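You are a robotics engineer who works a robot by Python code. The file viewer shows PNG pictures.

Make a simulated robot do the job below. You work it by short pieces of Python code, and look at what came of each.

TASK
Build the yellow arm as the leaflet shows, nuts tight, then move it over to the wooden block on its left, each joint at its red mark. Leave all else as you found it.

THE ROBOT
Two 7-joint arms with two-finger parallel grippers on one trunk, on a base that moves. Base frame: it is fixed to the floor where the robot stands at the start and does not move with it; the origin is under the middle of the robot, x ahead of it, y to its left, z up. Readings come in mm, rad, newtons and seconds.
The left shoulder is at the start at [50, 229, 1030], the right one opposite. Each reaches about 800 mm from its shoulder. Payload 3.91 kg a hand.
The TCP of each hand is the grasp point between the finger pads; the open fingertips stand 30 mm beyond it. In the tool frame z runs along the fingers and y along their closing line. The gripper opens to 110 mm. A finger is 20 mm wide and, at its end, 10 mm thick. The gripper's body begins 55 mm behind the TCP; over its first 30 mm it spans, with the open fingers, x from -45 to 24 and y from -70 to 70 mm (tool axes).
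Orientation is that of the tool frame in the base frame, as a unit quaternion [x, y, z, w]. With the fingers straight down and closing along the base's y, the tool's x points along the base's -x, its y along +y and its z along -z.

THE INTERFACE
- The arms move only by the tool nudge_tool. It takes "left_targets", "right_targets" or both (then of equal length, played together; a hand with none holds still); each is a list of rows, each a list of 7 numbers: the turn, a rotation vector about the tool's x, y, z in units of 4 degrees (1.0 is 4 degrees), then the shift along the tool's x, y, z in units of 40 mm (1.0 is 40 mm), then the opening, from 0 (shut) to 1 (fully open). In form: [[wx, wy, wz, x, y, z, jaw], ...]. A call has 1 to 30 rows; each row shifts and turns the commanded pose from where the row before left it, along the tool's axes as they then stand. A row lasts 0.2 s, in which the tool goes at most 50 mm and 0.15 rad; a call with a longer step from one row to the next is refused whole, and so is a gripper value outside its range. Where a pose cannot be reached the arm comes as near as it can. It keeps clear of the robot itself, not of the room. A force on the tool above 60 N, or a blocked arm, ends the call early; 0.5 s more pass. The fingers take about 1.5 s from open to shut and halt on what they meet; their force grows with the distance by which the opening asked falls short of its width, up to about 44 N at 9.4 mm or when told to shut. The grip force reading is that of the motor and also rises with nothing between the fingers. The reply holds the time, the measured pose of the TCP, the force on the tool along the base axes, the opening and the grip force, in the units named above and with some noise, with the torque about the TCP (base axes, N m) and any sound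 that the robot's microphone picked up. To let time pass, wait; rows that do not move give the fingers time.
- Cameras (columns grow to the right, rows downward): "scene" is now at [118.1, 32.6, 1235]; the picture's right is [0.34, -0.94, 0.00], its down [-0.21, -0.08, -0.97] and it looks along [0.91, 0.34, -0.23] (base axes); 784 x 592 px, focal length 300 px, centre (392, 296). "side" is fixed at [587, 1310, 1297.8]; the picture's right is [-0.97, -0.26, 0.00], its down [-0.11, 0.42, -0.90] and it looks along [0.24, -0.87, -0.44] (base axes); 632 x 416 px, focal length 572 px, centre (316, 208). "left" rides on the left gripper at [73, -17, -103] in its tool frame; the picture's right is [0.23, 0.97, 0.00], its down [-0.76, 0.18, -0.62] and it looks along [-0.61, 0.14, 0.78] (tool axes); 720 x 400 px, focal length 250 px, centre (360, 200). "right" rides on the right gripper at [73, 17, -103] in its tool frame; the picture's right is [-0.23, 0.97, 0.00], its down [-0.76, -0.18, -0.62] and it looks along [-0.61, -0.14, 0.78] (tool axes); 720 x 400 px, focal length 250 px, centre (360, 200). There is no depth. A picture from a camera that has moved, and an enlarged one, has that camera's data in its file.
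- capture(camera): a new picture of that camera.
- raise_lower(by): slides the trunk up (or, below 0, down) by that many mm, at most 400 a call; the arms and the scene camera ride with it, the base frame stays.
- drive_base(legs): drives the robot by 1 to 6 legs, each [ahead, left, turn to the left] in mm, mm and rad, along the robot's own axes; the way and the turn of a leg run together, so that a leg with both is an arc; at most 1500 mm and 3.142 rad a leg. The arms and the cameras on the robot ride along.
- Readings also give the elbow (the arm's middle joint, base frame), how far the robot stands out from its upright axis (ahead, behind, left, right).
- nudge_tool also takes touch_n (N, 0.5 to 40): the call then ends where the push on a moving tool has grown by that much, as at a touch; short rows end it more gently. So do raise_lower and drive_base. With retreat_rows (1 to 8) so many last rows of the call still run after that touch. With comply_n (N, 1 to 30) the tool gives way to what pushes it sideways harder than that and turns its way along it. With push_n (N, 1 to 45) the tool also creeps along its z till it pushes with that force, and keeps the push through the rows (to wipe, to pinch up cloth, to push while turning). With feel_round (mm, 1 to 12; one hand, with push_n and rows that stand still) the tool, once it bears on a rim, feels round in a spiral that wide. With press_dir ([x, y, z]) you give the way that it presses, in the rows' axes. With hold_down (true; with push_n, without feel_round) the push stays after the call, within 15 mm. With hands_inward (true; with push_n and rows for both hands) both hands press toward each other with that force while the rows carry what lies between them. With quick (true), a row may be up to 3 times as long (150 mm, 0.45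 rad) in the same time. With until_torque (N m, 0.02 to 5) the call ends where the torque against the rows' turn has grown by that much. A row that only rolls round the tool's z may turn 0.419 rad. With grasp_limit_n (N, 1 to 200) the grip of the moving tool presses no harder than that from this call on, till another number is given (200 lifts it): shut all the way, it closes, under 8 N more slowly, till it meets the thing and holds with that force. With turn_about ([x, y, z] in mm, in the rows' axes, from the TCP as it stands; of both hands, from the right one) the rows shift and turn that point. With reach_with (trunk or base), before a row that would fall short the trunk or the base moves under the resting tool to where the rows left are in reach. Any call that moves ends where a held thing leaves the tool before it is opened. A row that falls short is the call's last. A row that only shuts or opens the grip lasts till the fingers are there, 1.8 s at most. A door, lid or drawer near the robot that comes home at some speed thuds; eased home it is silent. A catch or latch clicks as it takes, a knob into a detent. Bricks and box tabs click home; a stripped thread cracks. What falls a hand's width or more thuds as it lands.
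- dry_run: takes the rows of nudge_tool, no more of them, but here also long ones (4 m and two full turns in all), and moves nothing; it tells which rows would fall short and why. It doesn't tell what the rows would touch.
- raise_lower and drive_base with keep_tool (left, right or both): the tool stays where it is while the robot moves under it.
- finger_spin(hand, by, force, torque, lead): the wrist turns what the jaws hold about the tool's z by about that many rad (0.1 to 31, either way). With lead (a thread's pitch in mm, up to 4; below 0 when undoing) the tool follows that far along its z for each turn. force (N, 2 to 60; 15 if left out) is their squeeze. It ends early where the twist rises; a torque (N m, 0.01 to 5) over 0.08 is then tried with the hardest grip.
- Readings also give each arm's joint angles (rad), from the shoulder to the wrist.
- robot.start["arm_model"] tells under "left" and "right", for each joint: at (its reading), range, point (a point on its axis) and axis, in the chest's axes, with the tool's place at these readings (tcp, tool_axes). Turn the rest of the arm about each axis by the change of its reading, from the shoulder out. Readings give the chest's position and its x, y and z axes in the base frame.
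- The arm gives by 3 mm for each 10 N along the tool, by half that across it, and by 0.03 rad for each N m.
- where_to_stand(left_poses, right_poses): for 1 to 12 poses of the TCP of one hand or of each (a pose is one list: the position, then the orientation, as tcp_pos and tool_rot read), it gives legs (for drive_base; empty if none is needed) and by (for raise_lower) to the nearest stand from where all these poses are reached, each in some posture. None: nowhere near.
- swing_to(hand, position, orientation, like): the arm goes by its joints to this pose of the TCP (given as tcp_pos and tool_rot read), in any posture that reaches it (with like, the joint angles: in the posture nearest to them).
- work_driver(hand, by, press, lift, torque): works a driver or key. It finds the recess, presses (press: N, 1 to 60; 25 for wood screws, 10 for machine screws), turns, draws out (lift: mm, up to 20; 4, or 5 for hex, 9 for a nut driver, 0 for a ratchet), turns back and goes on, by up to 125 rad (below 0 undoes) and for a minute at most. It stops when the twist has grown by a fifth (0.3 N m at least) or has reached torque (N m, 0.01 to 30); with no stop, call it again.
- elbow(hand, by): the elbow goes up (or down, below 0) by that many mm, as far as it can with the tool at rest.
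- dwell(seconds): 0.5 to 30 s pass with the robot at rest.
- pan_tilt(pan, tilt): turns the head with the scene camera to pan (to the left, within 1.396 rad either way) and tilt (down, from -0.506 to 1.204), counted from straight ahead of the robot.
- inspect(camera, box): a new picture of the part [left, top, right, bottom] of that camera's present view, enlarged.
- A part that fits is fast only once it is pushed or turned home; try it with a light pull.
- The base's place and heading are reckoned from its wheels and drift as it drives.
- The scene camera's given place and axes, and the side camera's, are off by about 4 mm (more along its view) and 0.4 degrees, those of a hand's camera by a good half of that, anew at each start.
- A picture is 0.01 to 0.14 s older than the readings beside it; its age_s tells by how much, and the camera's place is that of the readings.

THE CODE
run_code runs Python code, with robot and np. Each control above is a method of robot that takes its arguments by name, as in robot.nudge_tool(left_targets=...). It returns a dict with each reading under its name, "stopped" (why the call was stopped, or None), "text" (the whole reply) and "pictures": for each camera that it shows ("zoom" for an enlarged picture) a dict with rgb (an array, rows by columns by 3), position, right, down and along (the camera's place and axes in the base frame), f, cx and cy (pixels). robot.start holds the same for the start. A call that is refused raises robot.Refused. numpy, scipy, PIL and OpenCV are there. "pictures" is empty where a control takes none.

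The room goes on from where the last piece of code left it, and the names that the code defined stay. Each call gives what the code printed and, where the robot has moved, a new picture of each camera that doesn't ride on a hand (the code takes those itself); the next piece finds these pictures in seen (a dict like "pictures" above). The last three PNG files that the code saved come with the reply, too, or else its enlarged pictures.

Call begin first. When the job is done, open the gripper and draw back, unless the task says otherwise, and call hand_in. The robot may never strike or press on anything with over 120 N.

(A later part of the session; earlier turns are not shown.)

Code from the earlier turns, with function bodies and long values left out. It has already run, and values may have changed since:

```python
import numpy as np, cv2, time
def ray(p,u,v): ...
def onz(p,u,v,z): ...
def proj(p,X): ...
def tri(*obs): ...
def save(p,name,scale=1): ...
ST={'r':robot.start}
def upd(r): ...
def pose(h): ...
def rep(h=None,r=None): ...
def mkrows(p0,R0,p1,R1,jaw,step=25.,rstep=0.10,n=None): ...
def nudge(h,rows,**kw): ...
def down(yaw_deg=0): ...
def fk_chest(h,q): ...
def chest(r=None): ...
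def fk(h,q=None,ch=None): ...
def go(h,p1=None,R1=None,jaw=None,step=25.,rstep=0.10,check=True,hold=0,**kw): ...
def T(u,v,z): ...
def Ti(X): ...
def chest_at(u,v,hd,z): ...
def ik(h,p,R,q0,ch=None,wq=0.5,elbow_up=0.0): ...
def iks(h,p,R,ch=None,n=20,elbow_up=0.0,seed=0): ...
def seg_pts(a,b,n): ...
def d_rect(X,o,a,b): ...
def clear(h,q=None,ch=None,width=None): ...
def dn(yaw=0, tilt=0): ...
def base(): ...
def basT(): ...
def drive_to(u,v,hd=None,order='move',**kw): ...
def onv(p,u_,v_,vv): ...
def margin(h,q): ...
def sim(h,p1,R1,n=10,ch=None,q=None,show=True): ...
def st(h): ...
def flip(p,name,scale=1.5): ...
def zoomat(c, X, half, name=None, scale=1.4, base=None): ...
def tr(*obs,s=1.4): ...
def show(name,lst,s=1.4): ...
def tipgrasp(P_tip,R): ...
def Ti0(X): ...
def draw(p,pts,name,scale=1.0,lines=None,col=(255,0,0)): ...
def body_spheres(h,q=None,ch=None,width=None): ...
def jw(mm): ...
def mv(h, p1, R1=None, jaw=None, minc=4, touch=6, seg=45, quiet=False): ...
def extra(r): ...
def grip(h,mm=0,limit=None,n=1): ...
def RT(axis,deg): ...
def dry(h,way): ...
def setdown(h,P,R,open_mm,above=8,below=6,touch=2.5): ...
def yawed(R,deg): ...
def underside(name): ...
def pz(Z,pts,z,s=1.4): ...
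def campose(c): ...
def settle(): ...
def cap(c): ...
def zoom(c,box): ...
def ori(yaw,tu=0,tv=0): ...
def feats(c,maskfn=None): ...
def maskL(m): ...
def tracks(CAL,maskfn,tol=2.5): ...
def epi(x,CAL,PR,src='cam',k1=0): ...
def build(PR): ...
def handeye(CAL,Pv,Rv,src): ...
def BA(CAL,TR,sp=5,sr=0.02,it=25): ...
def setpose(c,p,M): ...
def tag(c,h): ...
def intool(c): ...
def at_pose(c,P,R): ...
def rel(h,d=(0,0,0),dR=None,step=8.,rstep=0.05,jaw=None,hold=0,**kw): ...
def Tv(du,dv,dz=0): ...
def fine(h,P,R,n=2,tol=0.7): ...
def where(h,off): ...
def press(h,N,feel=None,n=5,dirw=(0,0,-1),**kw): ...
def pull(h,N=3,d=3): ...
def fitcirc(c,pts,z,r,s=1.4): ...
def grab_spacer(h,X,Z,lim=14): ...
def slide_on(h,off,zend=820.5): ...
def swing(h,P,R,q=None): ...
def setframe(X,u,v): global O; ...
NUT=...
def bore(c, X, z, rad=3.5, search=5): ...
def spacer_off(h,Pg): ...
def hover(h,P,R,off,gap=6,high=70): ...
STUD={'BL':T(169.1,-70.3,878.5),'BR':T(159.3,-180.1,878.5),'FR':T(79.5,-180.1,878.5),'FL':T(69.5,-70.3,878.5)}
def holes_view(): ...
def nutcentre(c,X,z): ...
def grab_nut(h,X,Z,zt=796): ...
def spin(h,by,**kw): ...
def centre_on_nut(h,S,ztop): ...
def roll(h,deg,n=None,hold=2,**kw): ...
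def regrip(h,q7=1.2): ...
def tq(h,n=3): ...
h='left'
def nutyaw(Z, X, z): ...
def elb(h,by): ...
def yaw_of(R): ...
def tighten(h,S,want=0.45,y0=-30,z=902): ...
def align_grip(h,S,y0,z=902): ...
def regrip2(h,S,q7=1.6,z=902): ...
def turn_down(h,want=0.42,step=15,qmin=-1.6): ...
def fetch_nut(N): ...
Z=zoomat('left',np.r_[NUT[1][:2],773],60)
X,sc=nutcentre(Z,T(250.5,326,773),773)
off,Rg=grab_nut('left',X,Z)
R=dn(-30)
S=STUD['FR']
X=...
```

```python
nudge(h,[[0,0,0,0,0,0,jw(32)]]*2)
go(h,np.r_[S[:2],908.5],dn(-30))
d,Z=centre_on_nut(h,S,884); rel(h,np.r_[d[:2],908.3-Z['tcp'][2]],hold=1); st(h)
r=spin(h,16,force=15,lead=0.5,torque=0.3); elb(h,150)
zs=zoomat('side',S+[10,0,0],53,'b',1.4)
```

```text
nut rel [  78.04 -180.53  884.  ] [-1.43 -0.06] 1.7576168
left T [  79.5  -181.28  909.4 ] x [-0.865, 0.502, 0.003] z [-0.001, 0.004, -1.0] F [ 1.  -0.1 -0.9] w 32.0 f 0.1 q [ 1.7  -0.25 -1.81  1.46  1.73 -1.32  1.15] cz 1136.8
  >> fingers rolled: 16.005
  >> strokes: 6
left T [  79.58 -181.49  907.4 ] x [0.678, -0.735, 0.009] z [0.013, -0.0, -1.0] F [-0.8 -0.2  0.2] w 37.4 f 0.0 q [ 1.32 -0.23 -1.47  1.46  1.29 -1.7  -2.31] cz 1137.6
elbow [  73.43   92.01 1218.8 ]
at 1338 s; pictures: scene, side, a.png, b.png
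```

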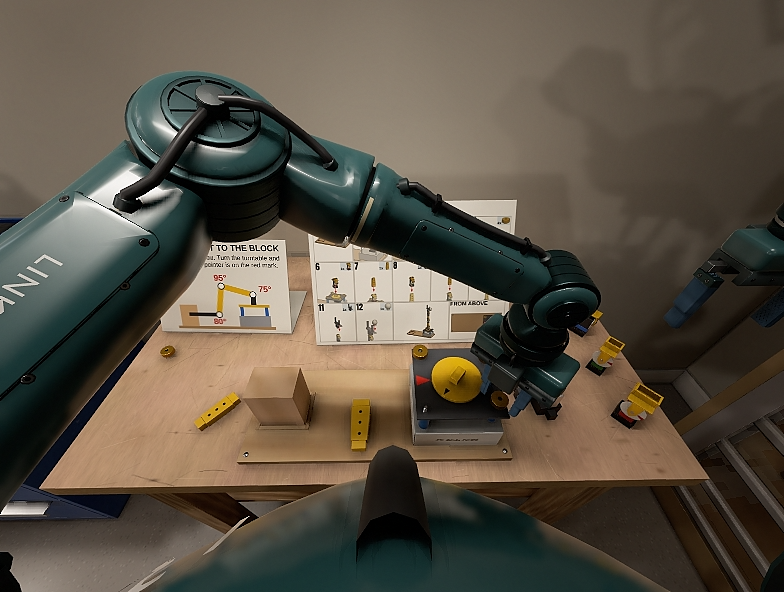

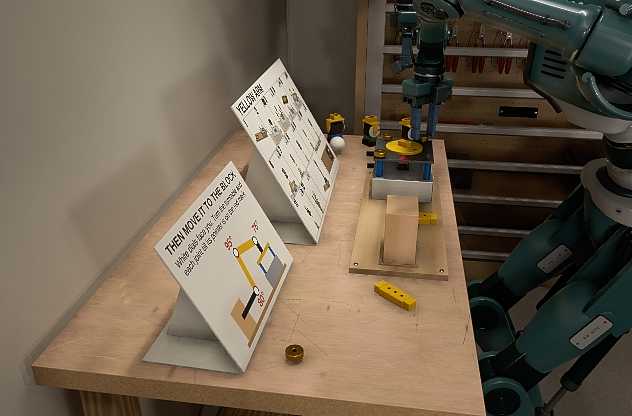

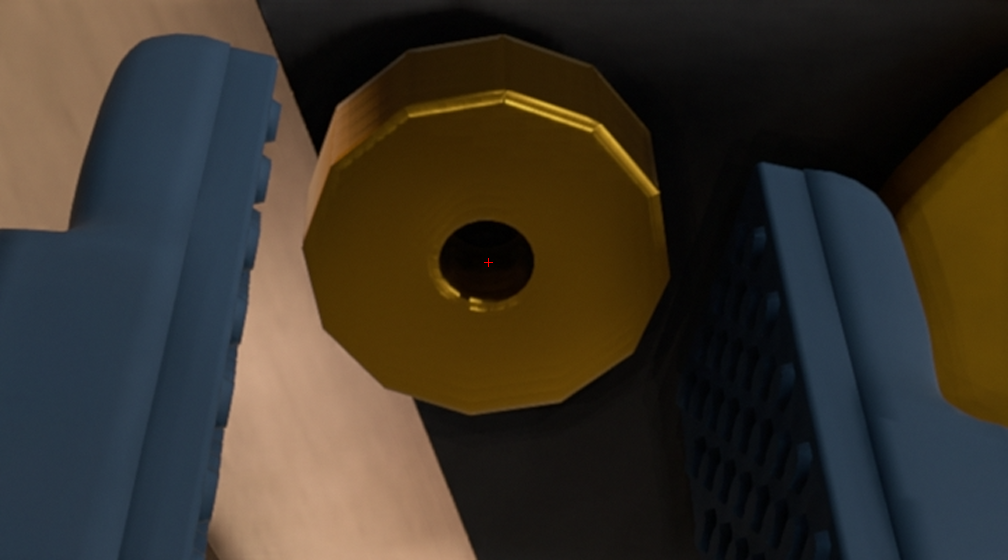

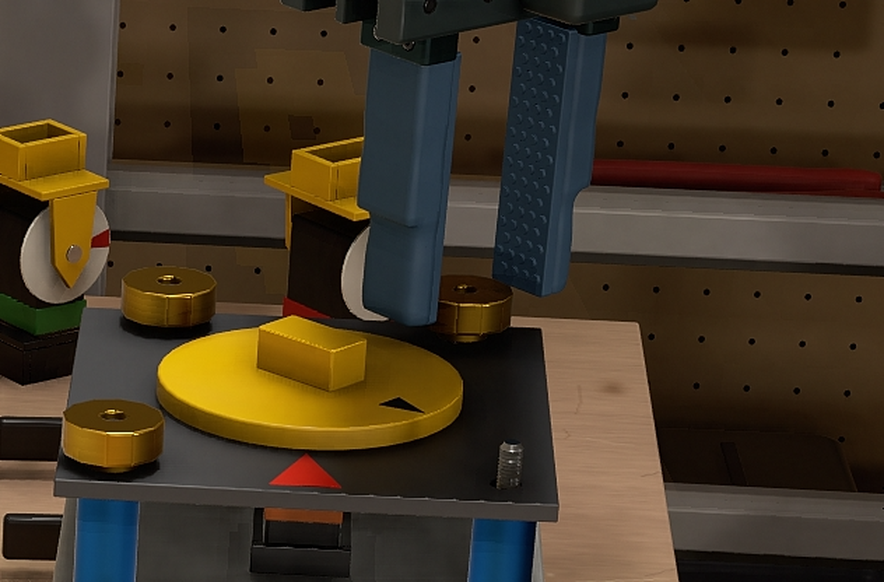

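```python
r=spin(h,13,force=15,lead=0.5,torque=0.3); elb(h,150)
zs=zoomat('side',S+[10,0,0],53,'b',1.4)
def finish_nut(h,S,want=0.42,q7=1.5,strokes=3):
    for s in range(strokes):
        regrip2(h,S,q7=q7); w0=ST['r'][h+'_grip_width']; out=[]
        t=tq(h,2); done=False
        while ST['r'][h+'_joint angles'][6]>-1.2 and len(out)<45:
            roll(h,3 if t>0.2 or len(out)<2 else 5); t=tq(h,1); w=ST['r'][h+'_grip_width']; out.append((round(t,2),w))
            if t>=want or w>w0+0.7: done=True; break
        print(out)
        if done and t>=want: break
    nudge(h,[[0,0,0,0,0,0,jw(31)]]*2); return t
```

```text
>> fingers rolled: 8.727
  >> strokes: 8
left T [  79.8  -181.31  906.9 ] x [0.374, -0.928, 0.009] z [0.004, -0.008, -1.0] F [-0.7 -0.2  0.3] w 37.4 f 0.1 q [ 1.42 -0.22 -1.56  1.46  1.42 -1.59 -2.65] cz 1137.2
elbow [  62.03   82.48 1241.9 ]
at 1403 s; pictures: scene, side, b.png
```

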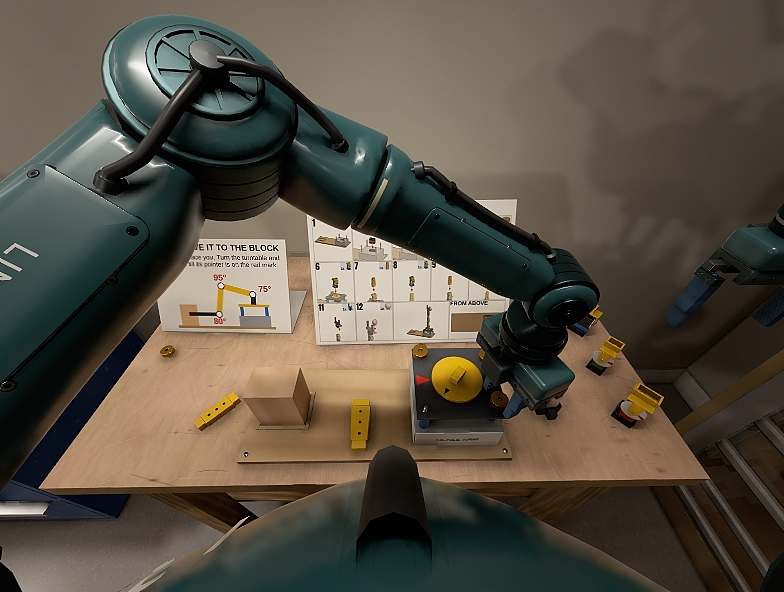

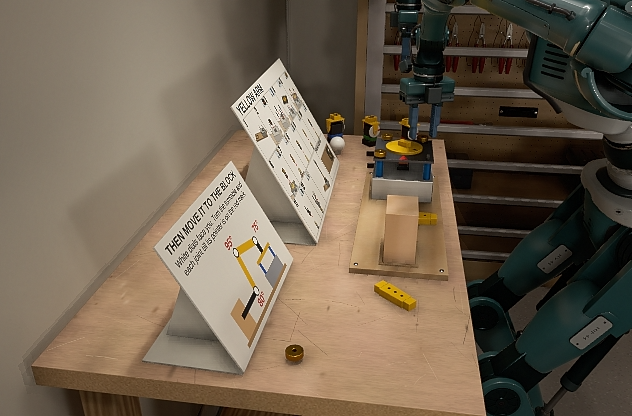

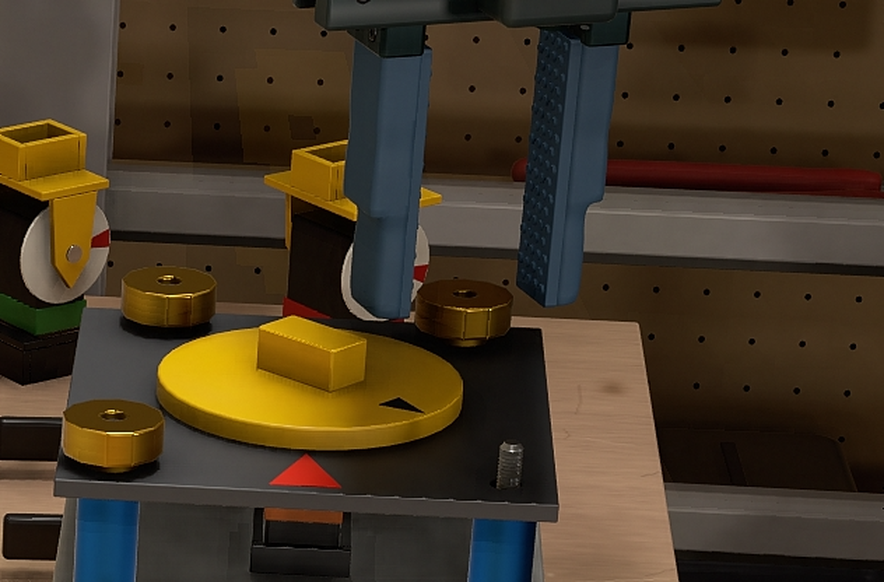

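```python
print(finish_nut(h,S,strokes=2)); d,Z=centre_on_nut(h,S,880.2); st(h)
zs=zoomat('side',S+[10,0,0],53,'b',1.4)
```

```text
nut rel [  78.62 -180.7   880.2 ] [-0.21 -1.58] 1.3525416
flats (np.float32(9.328446), np.float64(15.0), np.float64(12.399999999999999))
grip 23.7 43.8 F [0.3, 1.6, 0.4] None
[(-0.02, 23.0), (0.01, 22.9), (0.03, 22.9), (-0.01, 23.1), (0.05, 23.1), (0.02, 23.1), (0.0, 23.1), (0.05, 23.1), (0.06, 23.1), (0.04, 23.1), (0.12, 23.1), (0.07, 23.1), (0.06, 23.1), (0.11, 23.1), (0.07, 23.1), (0.05, 23.1), (0.06, 23.1), (0.06, 23.1), (0.08, 23.1), (0.11, 23.1), (0.1, 23.1), (0.07, 23.1), (0.11, 23.1), (0.13, 23.1), (0.08, 23.1), (0.12, 23.1), (0.1, 23.1), (0.08, 23.1), (0.08, 23.2), (0.07, 23.2), (0.1, 23.2)]
nut rel [  79.41 -180.89  880.2 ] [-0.92 -1.12] 1.4255359
flats (np.float32(8.610912), np.float64(23.0), np.float64(12.599999999999998))
grip 24.8 44.3 F [0.8, -0.4, 0.3] None
[(0.16, 24.8), (0.09, 24.7), (0.07, 24.2), (-0.08, 23.8), (-0.06, 23.2), (0.12, 22.9), (0.13, 22.9), (0.14, 22.9), (0.17, 22.9), (0.11, 22.9), (0.11, 23.0), (0.13, 23.0), (0.12, 23.0), (0.16, 23.0), (0.14, 23.0), (0.17, 23.0), (0.16, 23.0), (0.11, 23.1), (0.19, 23.1), (0.32, 23.1), (0.51, 23.3)]
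0.51
nut rel [  78.31 -179.96  880.2 ] [0.32 1.18] 1.0309327
left T [  78.31 -181.13  902.  ] x [0.279, 0.96, -0.003] z [-0.003, -0.002, -1.0] F [ 0.   0.4 -0.5] w 30.9 f 0.2 q [ 1.72 -0.27 -1.86  1.46  1.76 -1.26 -0.18] cz 1140.3
at 1492 s; pictures: scene, side, a.png, b.png
```

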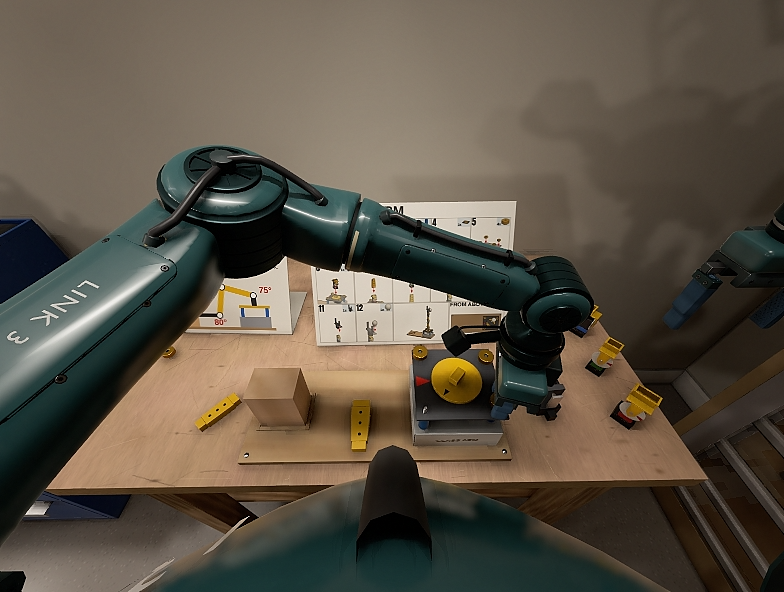

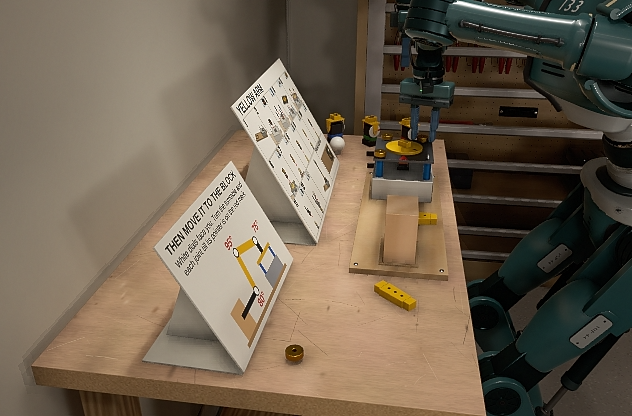

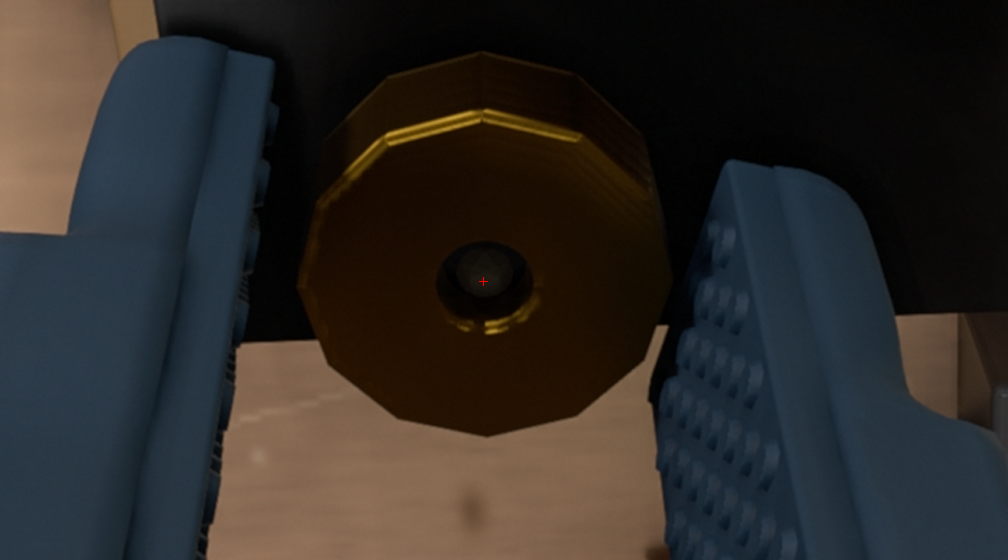

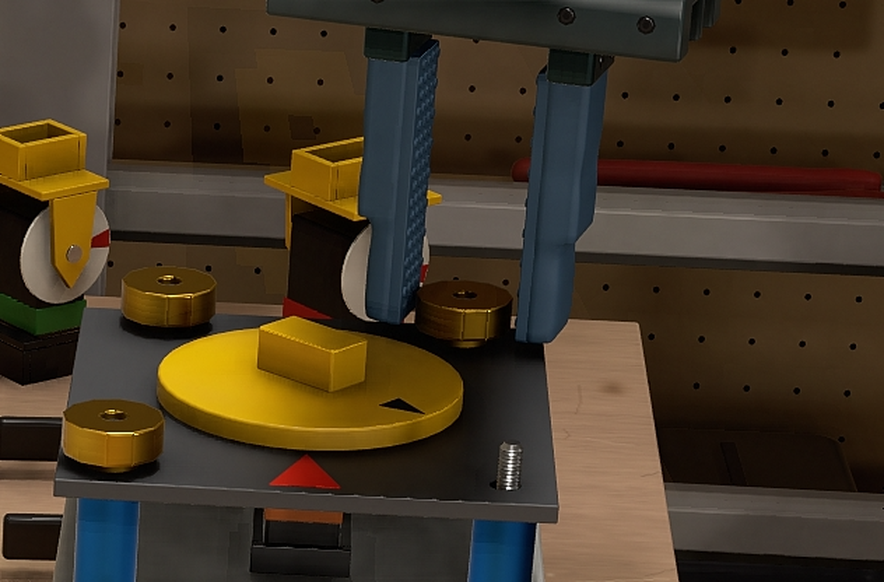

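```python
rel(h,[0,0,30],step=6,touch_n=4); go(h,T(100,-150,970),dn(-50))
N=NUT[0]; Y=Ti(N)
go(h,T(170,100,975),dn(-20),jaw=jw(50)); go(h,T(215,Y[1],940),dn(0)); print(clear(h))
assert mv(h,T(Y[0],Y[1],835),dn(0))
Z=zoomat('left',np.r_[N[:2],773],60); X,sc=nutcentre(Z,N,773); print(Ti(X),sc)
b=nutyaw(Z,X,773); print(b); yw=(b[1]+15)%30-15
go(h,np.r_[X[:2],830],dn(yw))
Z=zoomat('left',np.r_[N[:2],773],60); X,sc=nutcentre(Z,X,773); print(Ti(X),sc); draw(Z,[X],'b',1.4)
```

```text
{'sign1': (283, 'body'), 'sign2': (153, 'finger'), 'wall': (350, 'box')}
[230.23 458.08 906.9 ] {'sign1': (266, 'body'), 'sign2': (123, 'finger'), 'wall': (335, 'box')}
[242.49 459.56 870.3 ] {'sign1': (255, 'body'), 'sign2': (94, 'finger'), 'wall': (323, 'box')}
[256.05 459.27 835.5 ] {'sign1': (245, 'body'), 'sign2': (65, 'finger'), 'wall': (310, 'box')}
[257.38 459.63 773.  ] 0.3718225
(np.float32(4.8820133), np.float64(22.0), np.float64(12.399999999999999))
[257.2  459.75 773.  ] 0.33942622
at 1508 s; pictures: scene, side, b.png
```

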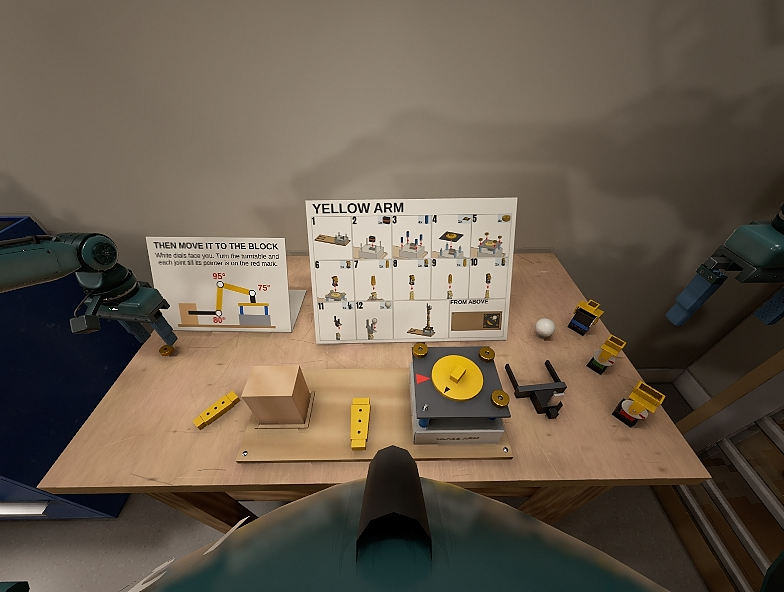

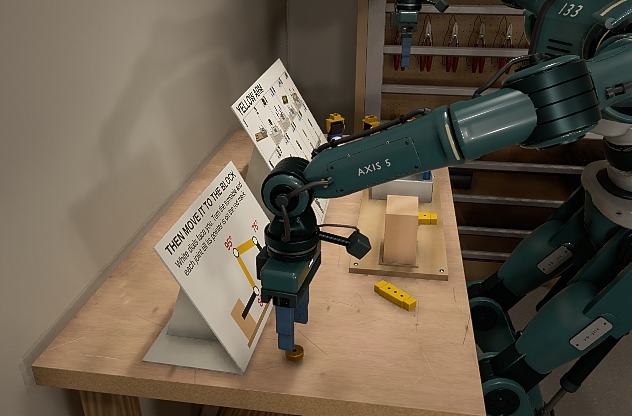

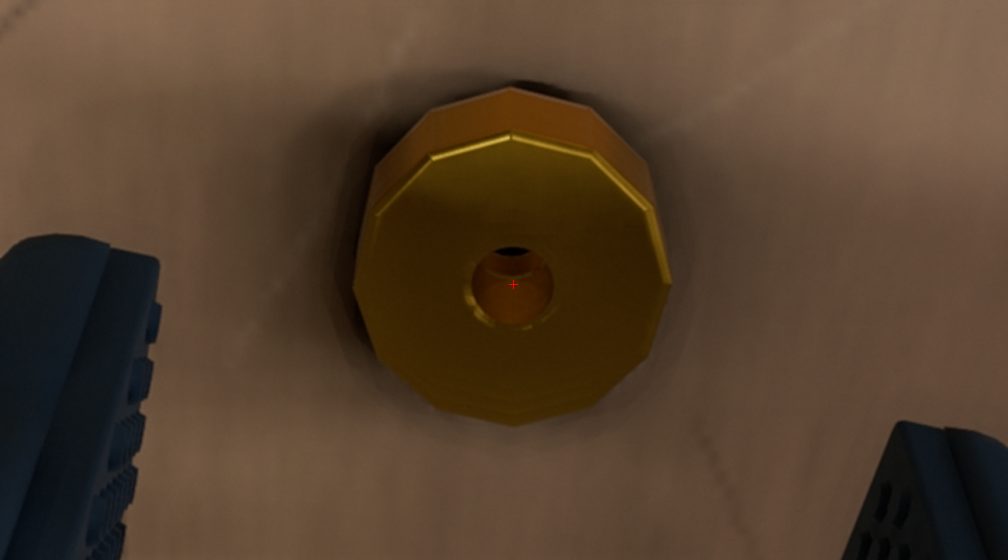

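```python
off,Rg=grab_nut('left',X,Z); print(off); st(h)
assert 23<ST['r']['left_grip_width']<27
go(h,T(150,100,975),dn(-30))
R=dn(-30); S=STUD['FL']
hover(h,S,R,off,gap=3,high=55); where(h,off)
zs=zoomat('side',S+[10,0,0],53,'b',1.4); zc=zoomat('scene',S,65,'c',1.2)
```

```text
grip 23.8 17.3 F [0.8, 0.1, 0.7] None
[256.41 458.89 796.71]
top [-0.6  -0.3  23.71] 0.31758946
[-1.1   0.   36.71]
left T [255.66 459.42 965.5 ] x [-0.989, 0.145, 0.002] z [-0.002, 0.002, -1.0] F [ 0.8 -0.4 -0.5] w 23.8 f 16.8 q [ 1.91  1.06 -2.04  1.21  1.78 -1.47 -0.04] cz 1134.2
left T [ 68.62 -69.33 917.8 ] x [-0.868, 0.497, -0.005] z [0.007, 0.002, -1.0] F [ 0.5  0.4 -0.1] w 23.8 f 16.5 q [ 1.87  0.06 -1.92  1.89  1.76 -1.18  1.22] cz 1134.2
at [ 69.59 -70.26 880.3 ] F [ 0.5  0.4 -0.1] T [-0.02  0.01 -0.05] w 23.8
at 1524 s; pictures: scene, side, a.png, b.png, c.png
```

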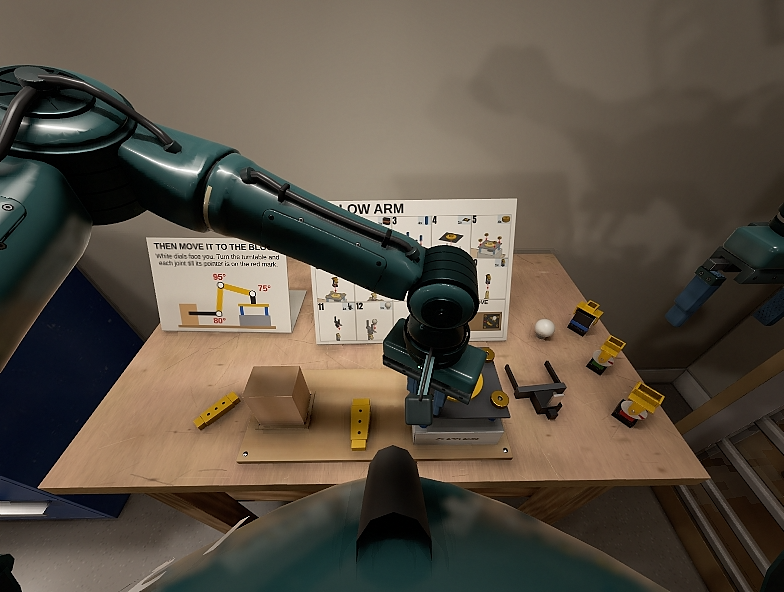

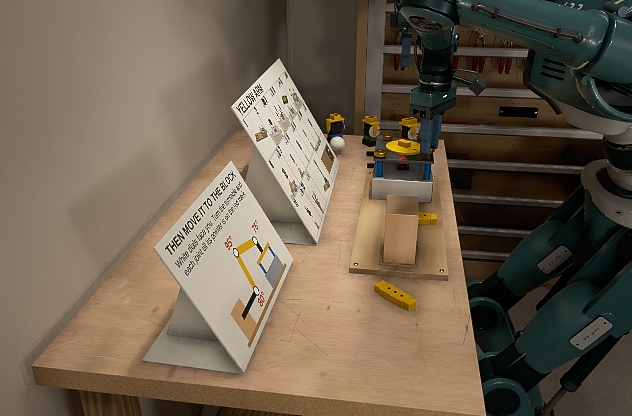

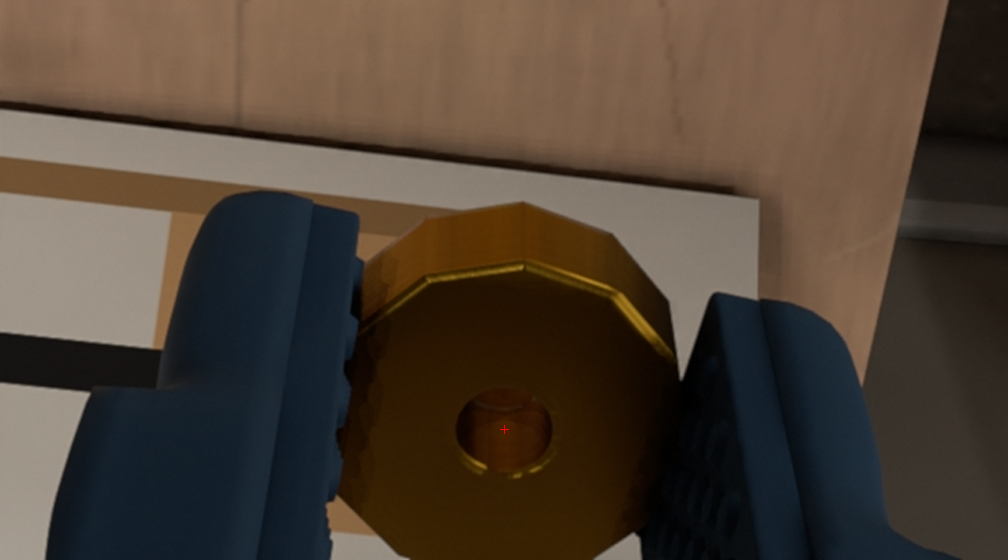

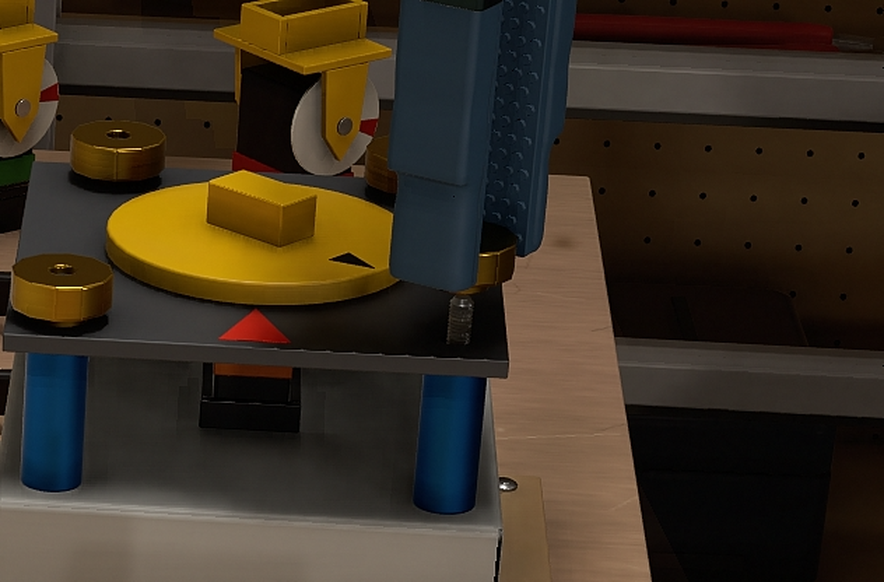

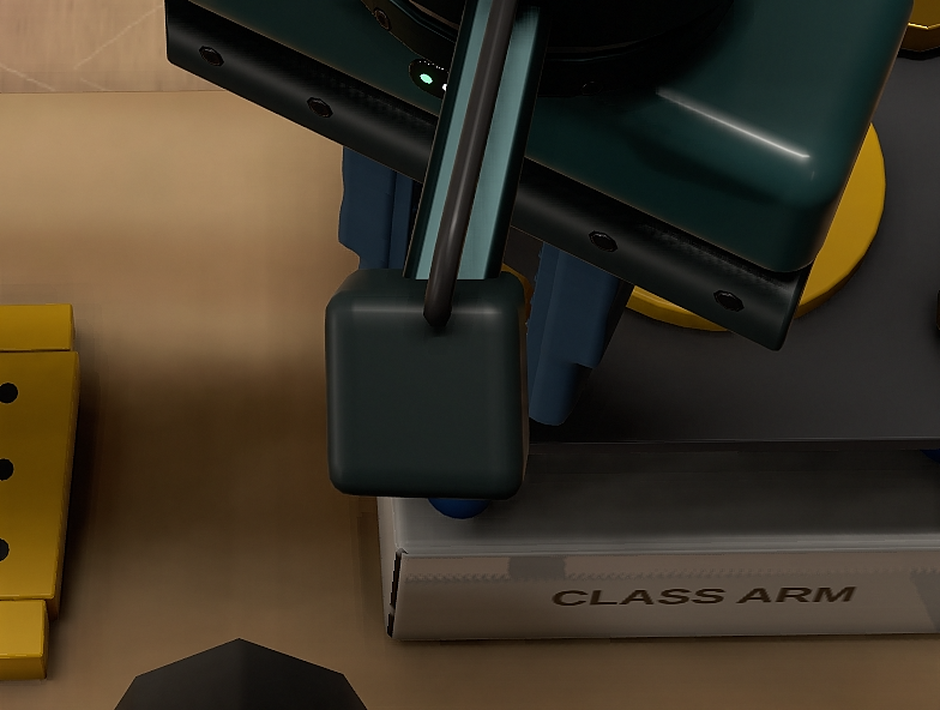

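```python
r=rel(h,[0,0,-13],step=1.5,touch_n=3); X=where(h,off)
if X[2]>874:
    r=press(h,6,feel=2); X=where(h,off)
zs=zoomat('side',S+[10,0,0],53,'a',1.4); st(h)
```

```text
>> stopped in row 9 (left hand): the force on the tool changed by as much as was asked; the commanded pose now lies on the row's line, as far along as the tool got
at [ 70.04 -70.27 869.51] F [ 0.4 -2.6 -0.2] T [-0.04 -0.04 -0.01] w 23.8
left T [ 68.84 -70.06 906.3 ] x [-0.868, 0.497, -0.007] z [0.008, -0.001, -1.0] F [ 0.4 -2.6 -0.2] w 23.8 f 16.7 q [ 1.85  0.05 -1.94  1.89  1.74 -1.16  1.23] cz 1134.2
at 1527 s; pictures: scene, side, a.png
```

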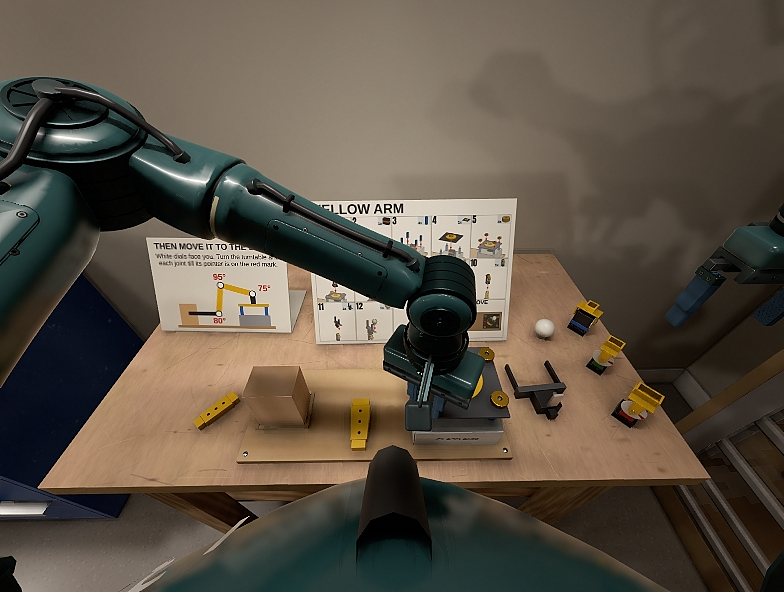

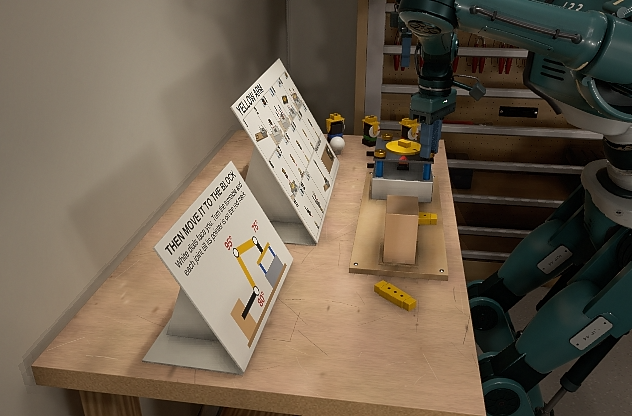

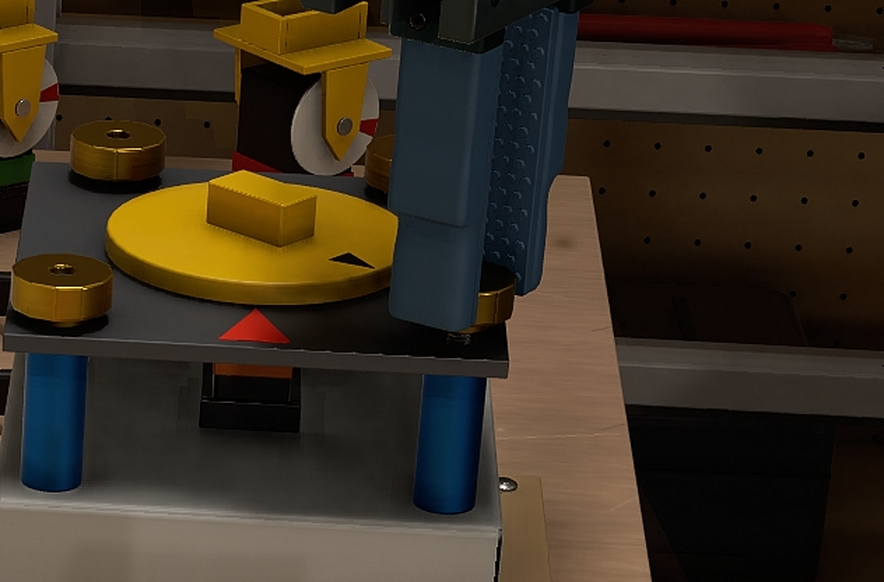

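```python
nudge(h,[[0,0,0,0,0,0,jw(32)]]*2)
go(h,np.r_[S[:2],907],dn(-30))
d,Z=centre_on_nut(h,S,884); rel(h,np.r_[d[:2],907-Z['tcp'][2]],hold=1); st(h)
r=spin(h,16,force=15,lead=0.8,torque=0.3); elb(h,150)
r=spin(h,10,force=15,lead=0.5,torque=0.3); elb(h,120)
zs=zoomat('side',S+[10,0,0],53,'b',1.4)
```

```text
nut rel [ 68.34 -69.86 884.  ] [-1.36 -0.08] 0.6440426
left T [ 68.68 -70.55 907.5 ] x [-0.869, 0.495, 0.004] z [-0.004, -0.001, -1.0] F [-0.2 -0.2 -0.4] w 32.6 f 0.0 q [ 1.84  0.05 -1.93  1.88  1.75 -1.17  1.22] cz 1134.2
  >> fingers rolled: 16.005
  >> strokes: 6
left T [ 69.88 -71.5  904.5 ] x [0.673, -0.739, -0.008] z [-0.006, 0.005, -1.0] F [ 0.  -0.2 -0.4] w 37.6 f 0.0 q [ 1.38  0.12 -1.53  1.87  1.41 -1.65 -2.23] cz 1132.5
elbow [  94.69  196.44 1226.1 ]
  >> fingers rolled: 10.001
  >> strokes: 5
left T [ 69.89 -71.4  904.  ] x [-0.15, 0.989, -0.002] z [-0.018, -0.005, -1.0] F [-0.5  0.  -0.3] w 37.6 f 0.0 q [ 1.41  0.13 -1.56  1.87  1.43 -1.6   0.31] cz 1135.6
elbow [ 105.37  210.99 1194.9 ]
at 1627 s; pictures: scene, side, a.png, b.png
```

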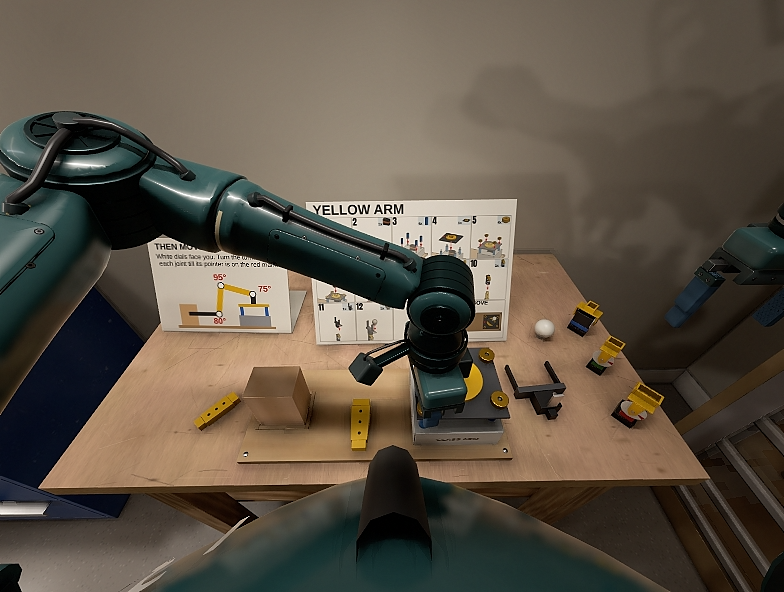

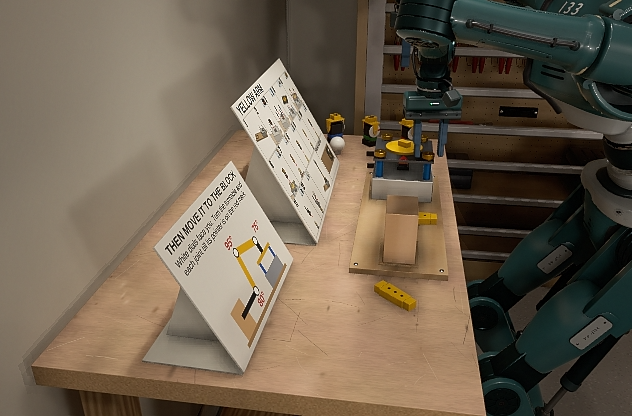

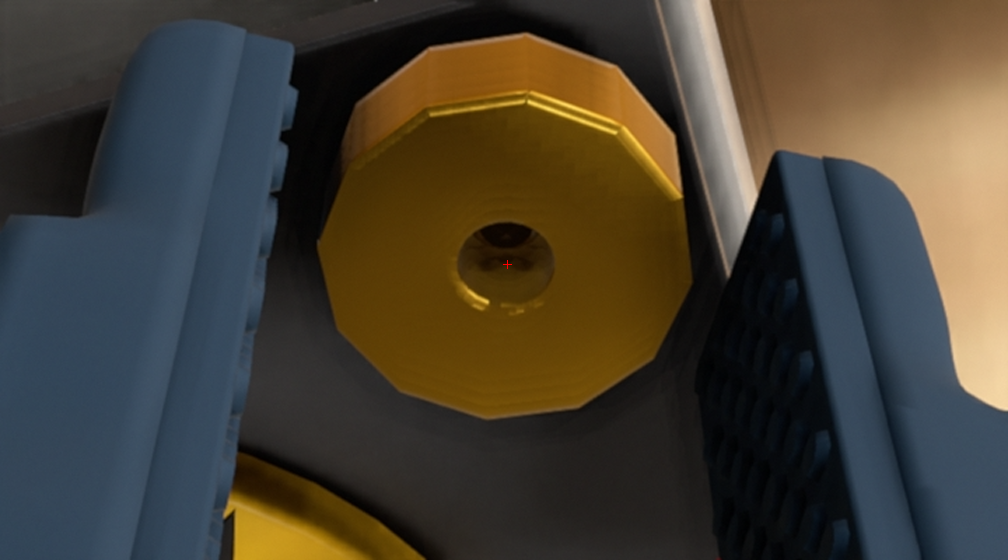

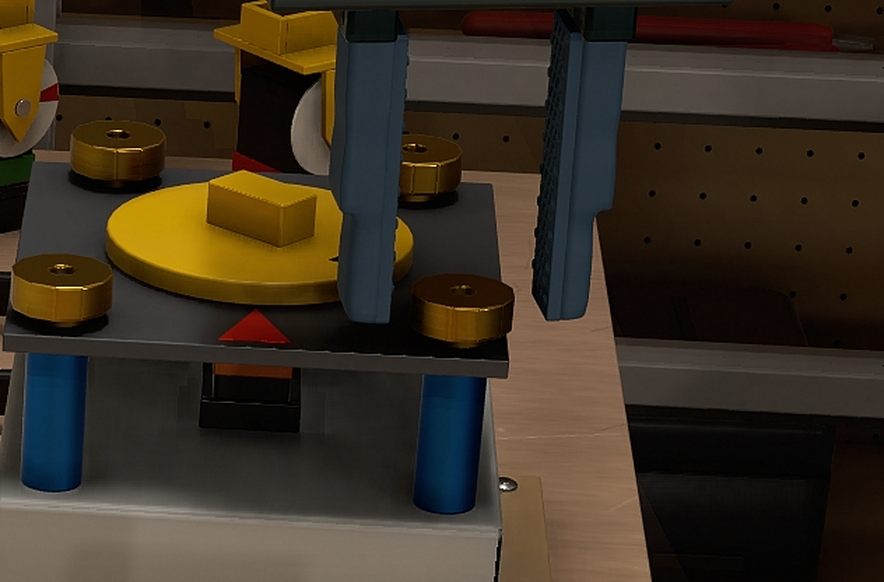

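```python
print(finish_nut(h,S,strokes=3,q7=1.8)); d,Z=centre_on_nut(h,S,880.2); st(h)
zs=zoomat('side',S+[10,0,0],53,'b',1.4)
```

```text
nut rel [ 68.69 -70.31 880.2 ] [ 0.45 -0.8 ] 0.50875014
flats (np.float32(8.005698), np.float64(1.0), np.float64(12.399999999999999))
grip 24.0 44.0 F [-1.1, 1.3, -0.9] None
[(0.07, 24.0), (0.08, 24.0), (0.06, 24.0), (0.12, 24.0), (0.05, 24.0), (0.07, 24.0), (0.07, 24.0), (0.11, 24.0), (0.09, 24.0), (0.12, 24.0), (0.11, 24.0), (0.1, 24.0), (0.06, 24.0), (0.08, 24.0), (0.1, 24.0), (0.12, 24.0), (0.14, 24.0), (0.13, 24.0), (0.16, 24.0), (0.13, 24.0), (0.18, 24.0), (0.15, 24.0), (0.2, 24.0), (0.22, 24.0), (0.18, 23.9), (0.19, 24.5), (0.22, 24.4), (0.17, 24.5), (0.16, 24.6), (0.12, 24.5), (0.04, 24.3), (-0.07, 23.7), (-0.06, 23.1), (0.17, 23.0), (0.23, 23.0), (0.23, 23.1), (0.22, 23.1)]
nut rel [ 69.02 -70.95 880.2 ] [-0.75 -0.88] 0.5056826
flats (np.float32(7.696062), np.float64(18.0), np.float64(12.599999999999998))
grip 24.7 44.4 F [0.3, 0.3, 1.1] None
[(0.2, 24.7), (0.12, 24.6), (0.11, 24.5), (-0.01, 23.6), (-0.02, 23.0), (0.24, 23.0), (0.21, 23.1), (0.22, 23.1), (0.26, 23.5), (0.21, 23.5), (0.29, 23.5), (0.21, 23.5), (0.28, 23.3), (0.28, 23.5), (0.24, 23.7), (0.19, 24.1), (0.2, 24.5), (0.29, 24.7), (0.2, 24.8), (0.21, 24.8), (0.22, 24.7), (0.05, 24.3), (-0.08, 23.8), (-0.07, 23.3), (0.25, 23.0), (0.3, 23.2), (0.24, 23.2), (0.26, 23.3), (0.28, 23.8), (0.15, 24.1), (0.21, 24.2), (0.23, 24.6), (0.25, 24.5), (0.22, 24.6), (0.18, 24.6), (0.1, 24.5), (0.01, 24.2), (-0.04, 23.7), (0.0, 22.8), (0.24, 22.8), (0.64, 23.4)]
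0.64
nut rel [ 68.22 -70.05 880.2 ] [0.54 0.43] 0.08088609
left T [ 67.7  -70.33 902.5 ] x [0.974, 0.227, -0.0] z [0.0, -0.002, -1.0] F [-0.1 -0.8  0.2] w 31.4 f 0.1 q [ 1.73  0.08 -1.86  1.88  1.64 -1.26 -1.14] cz 1137.4
at 1746 s; pictures: scene, side, a.png, b.png
```

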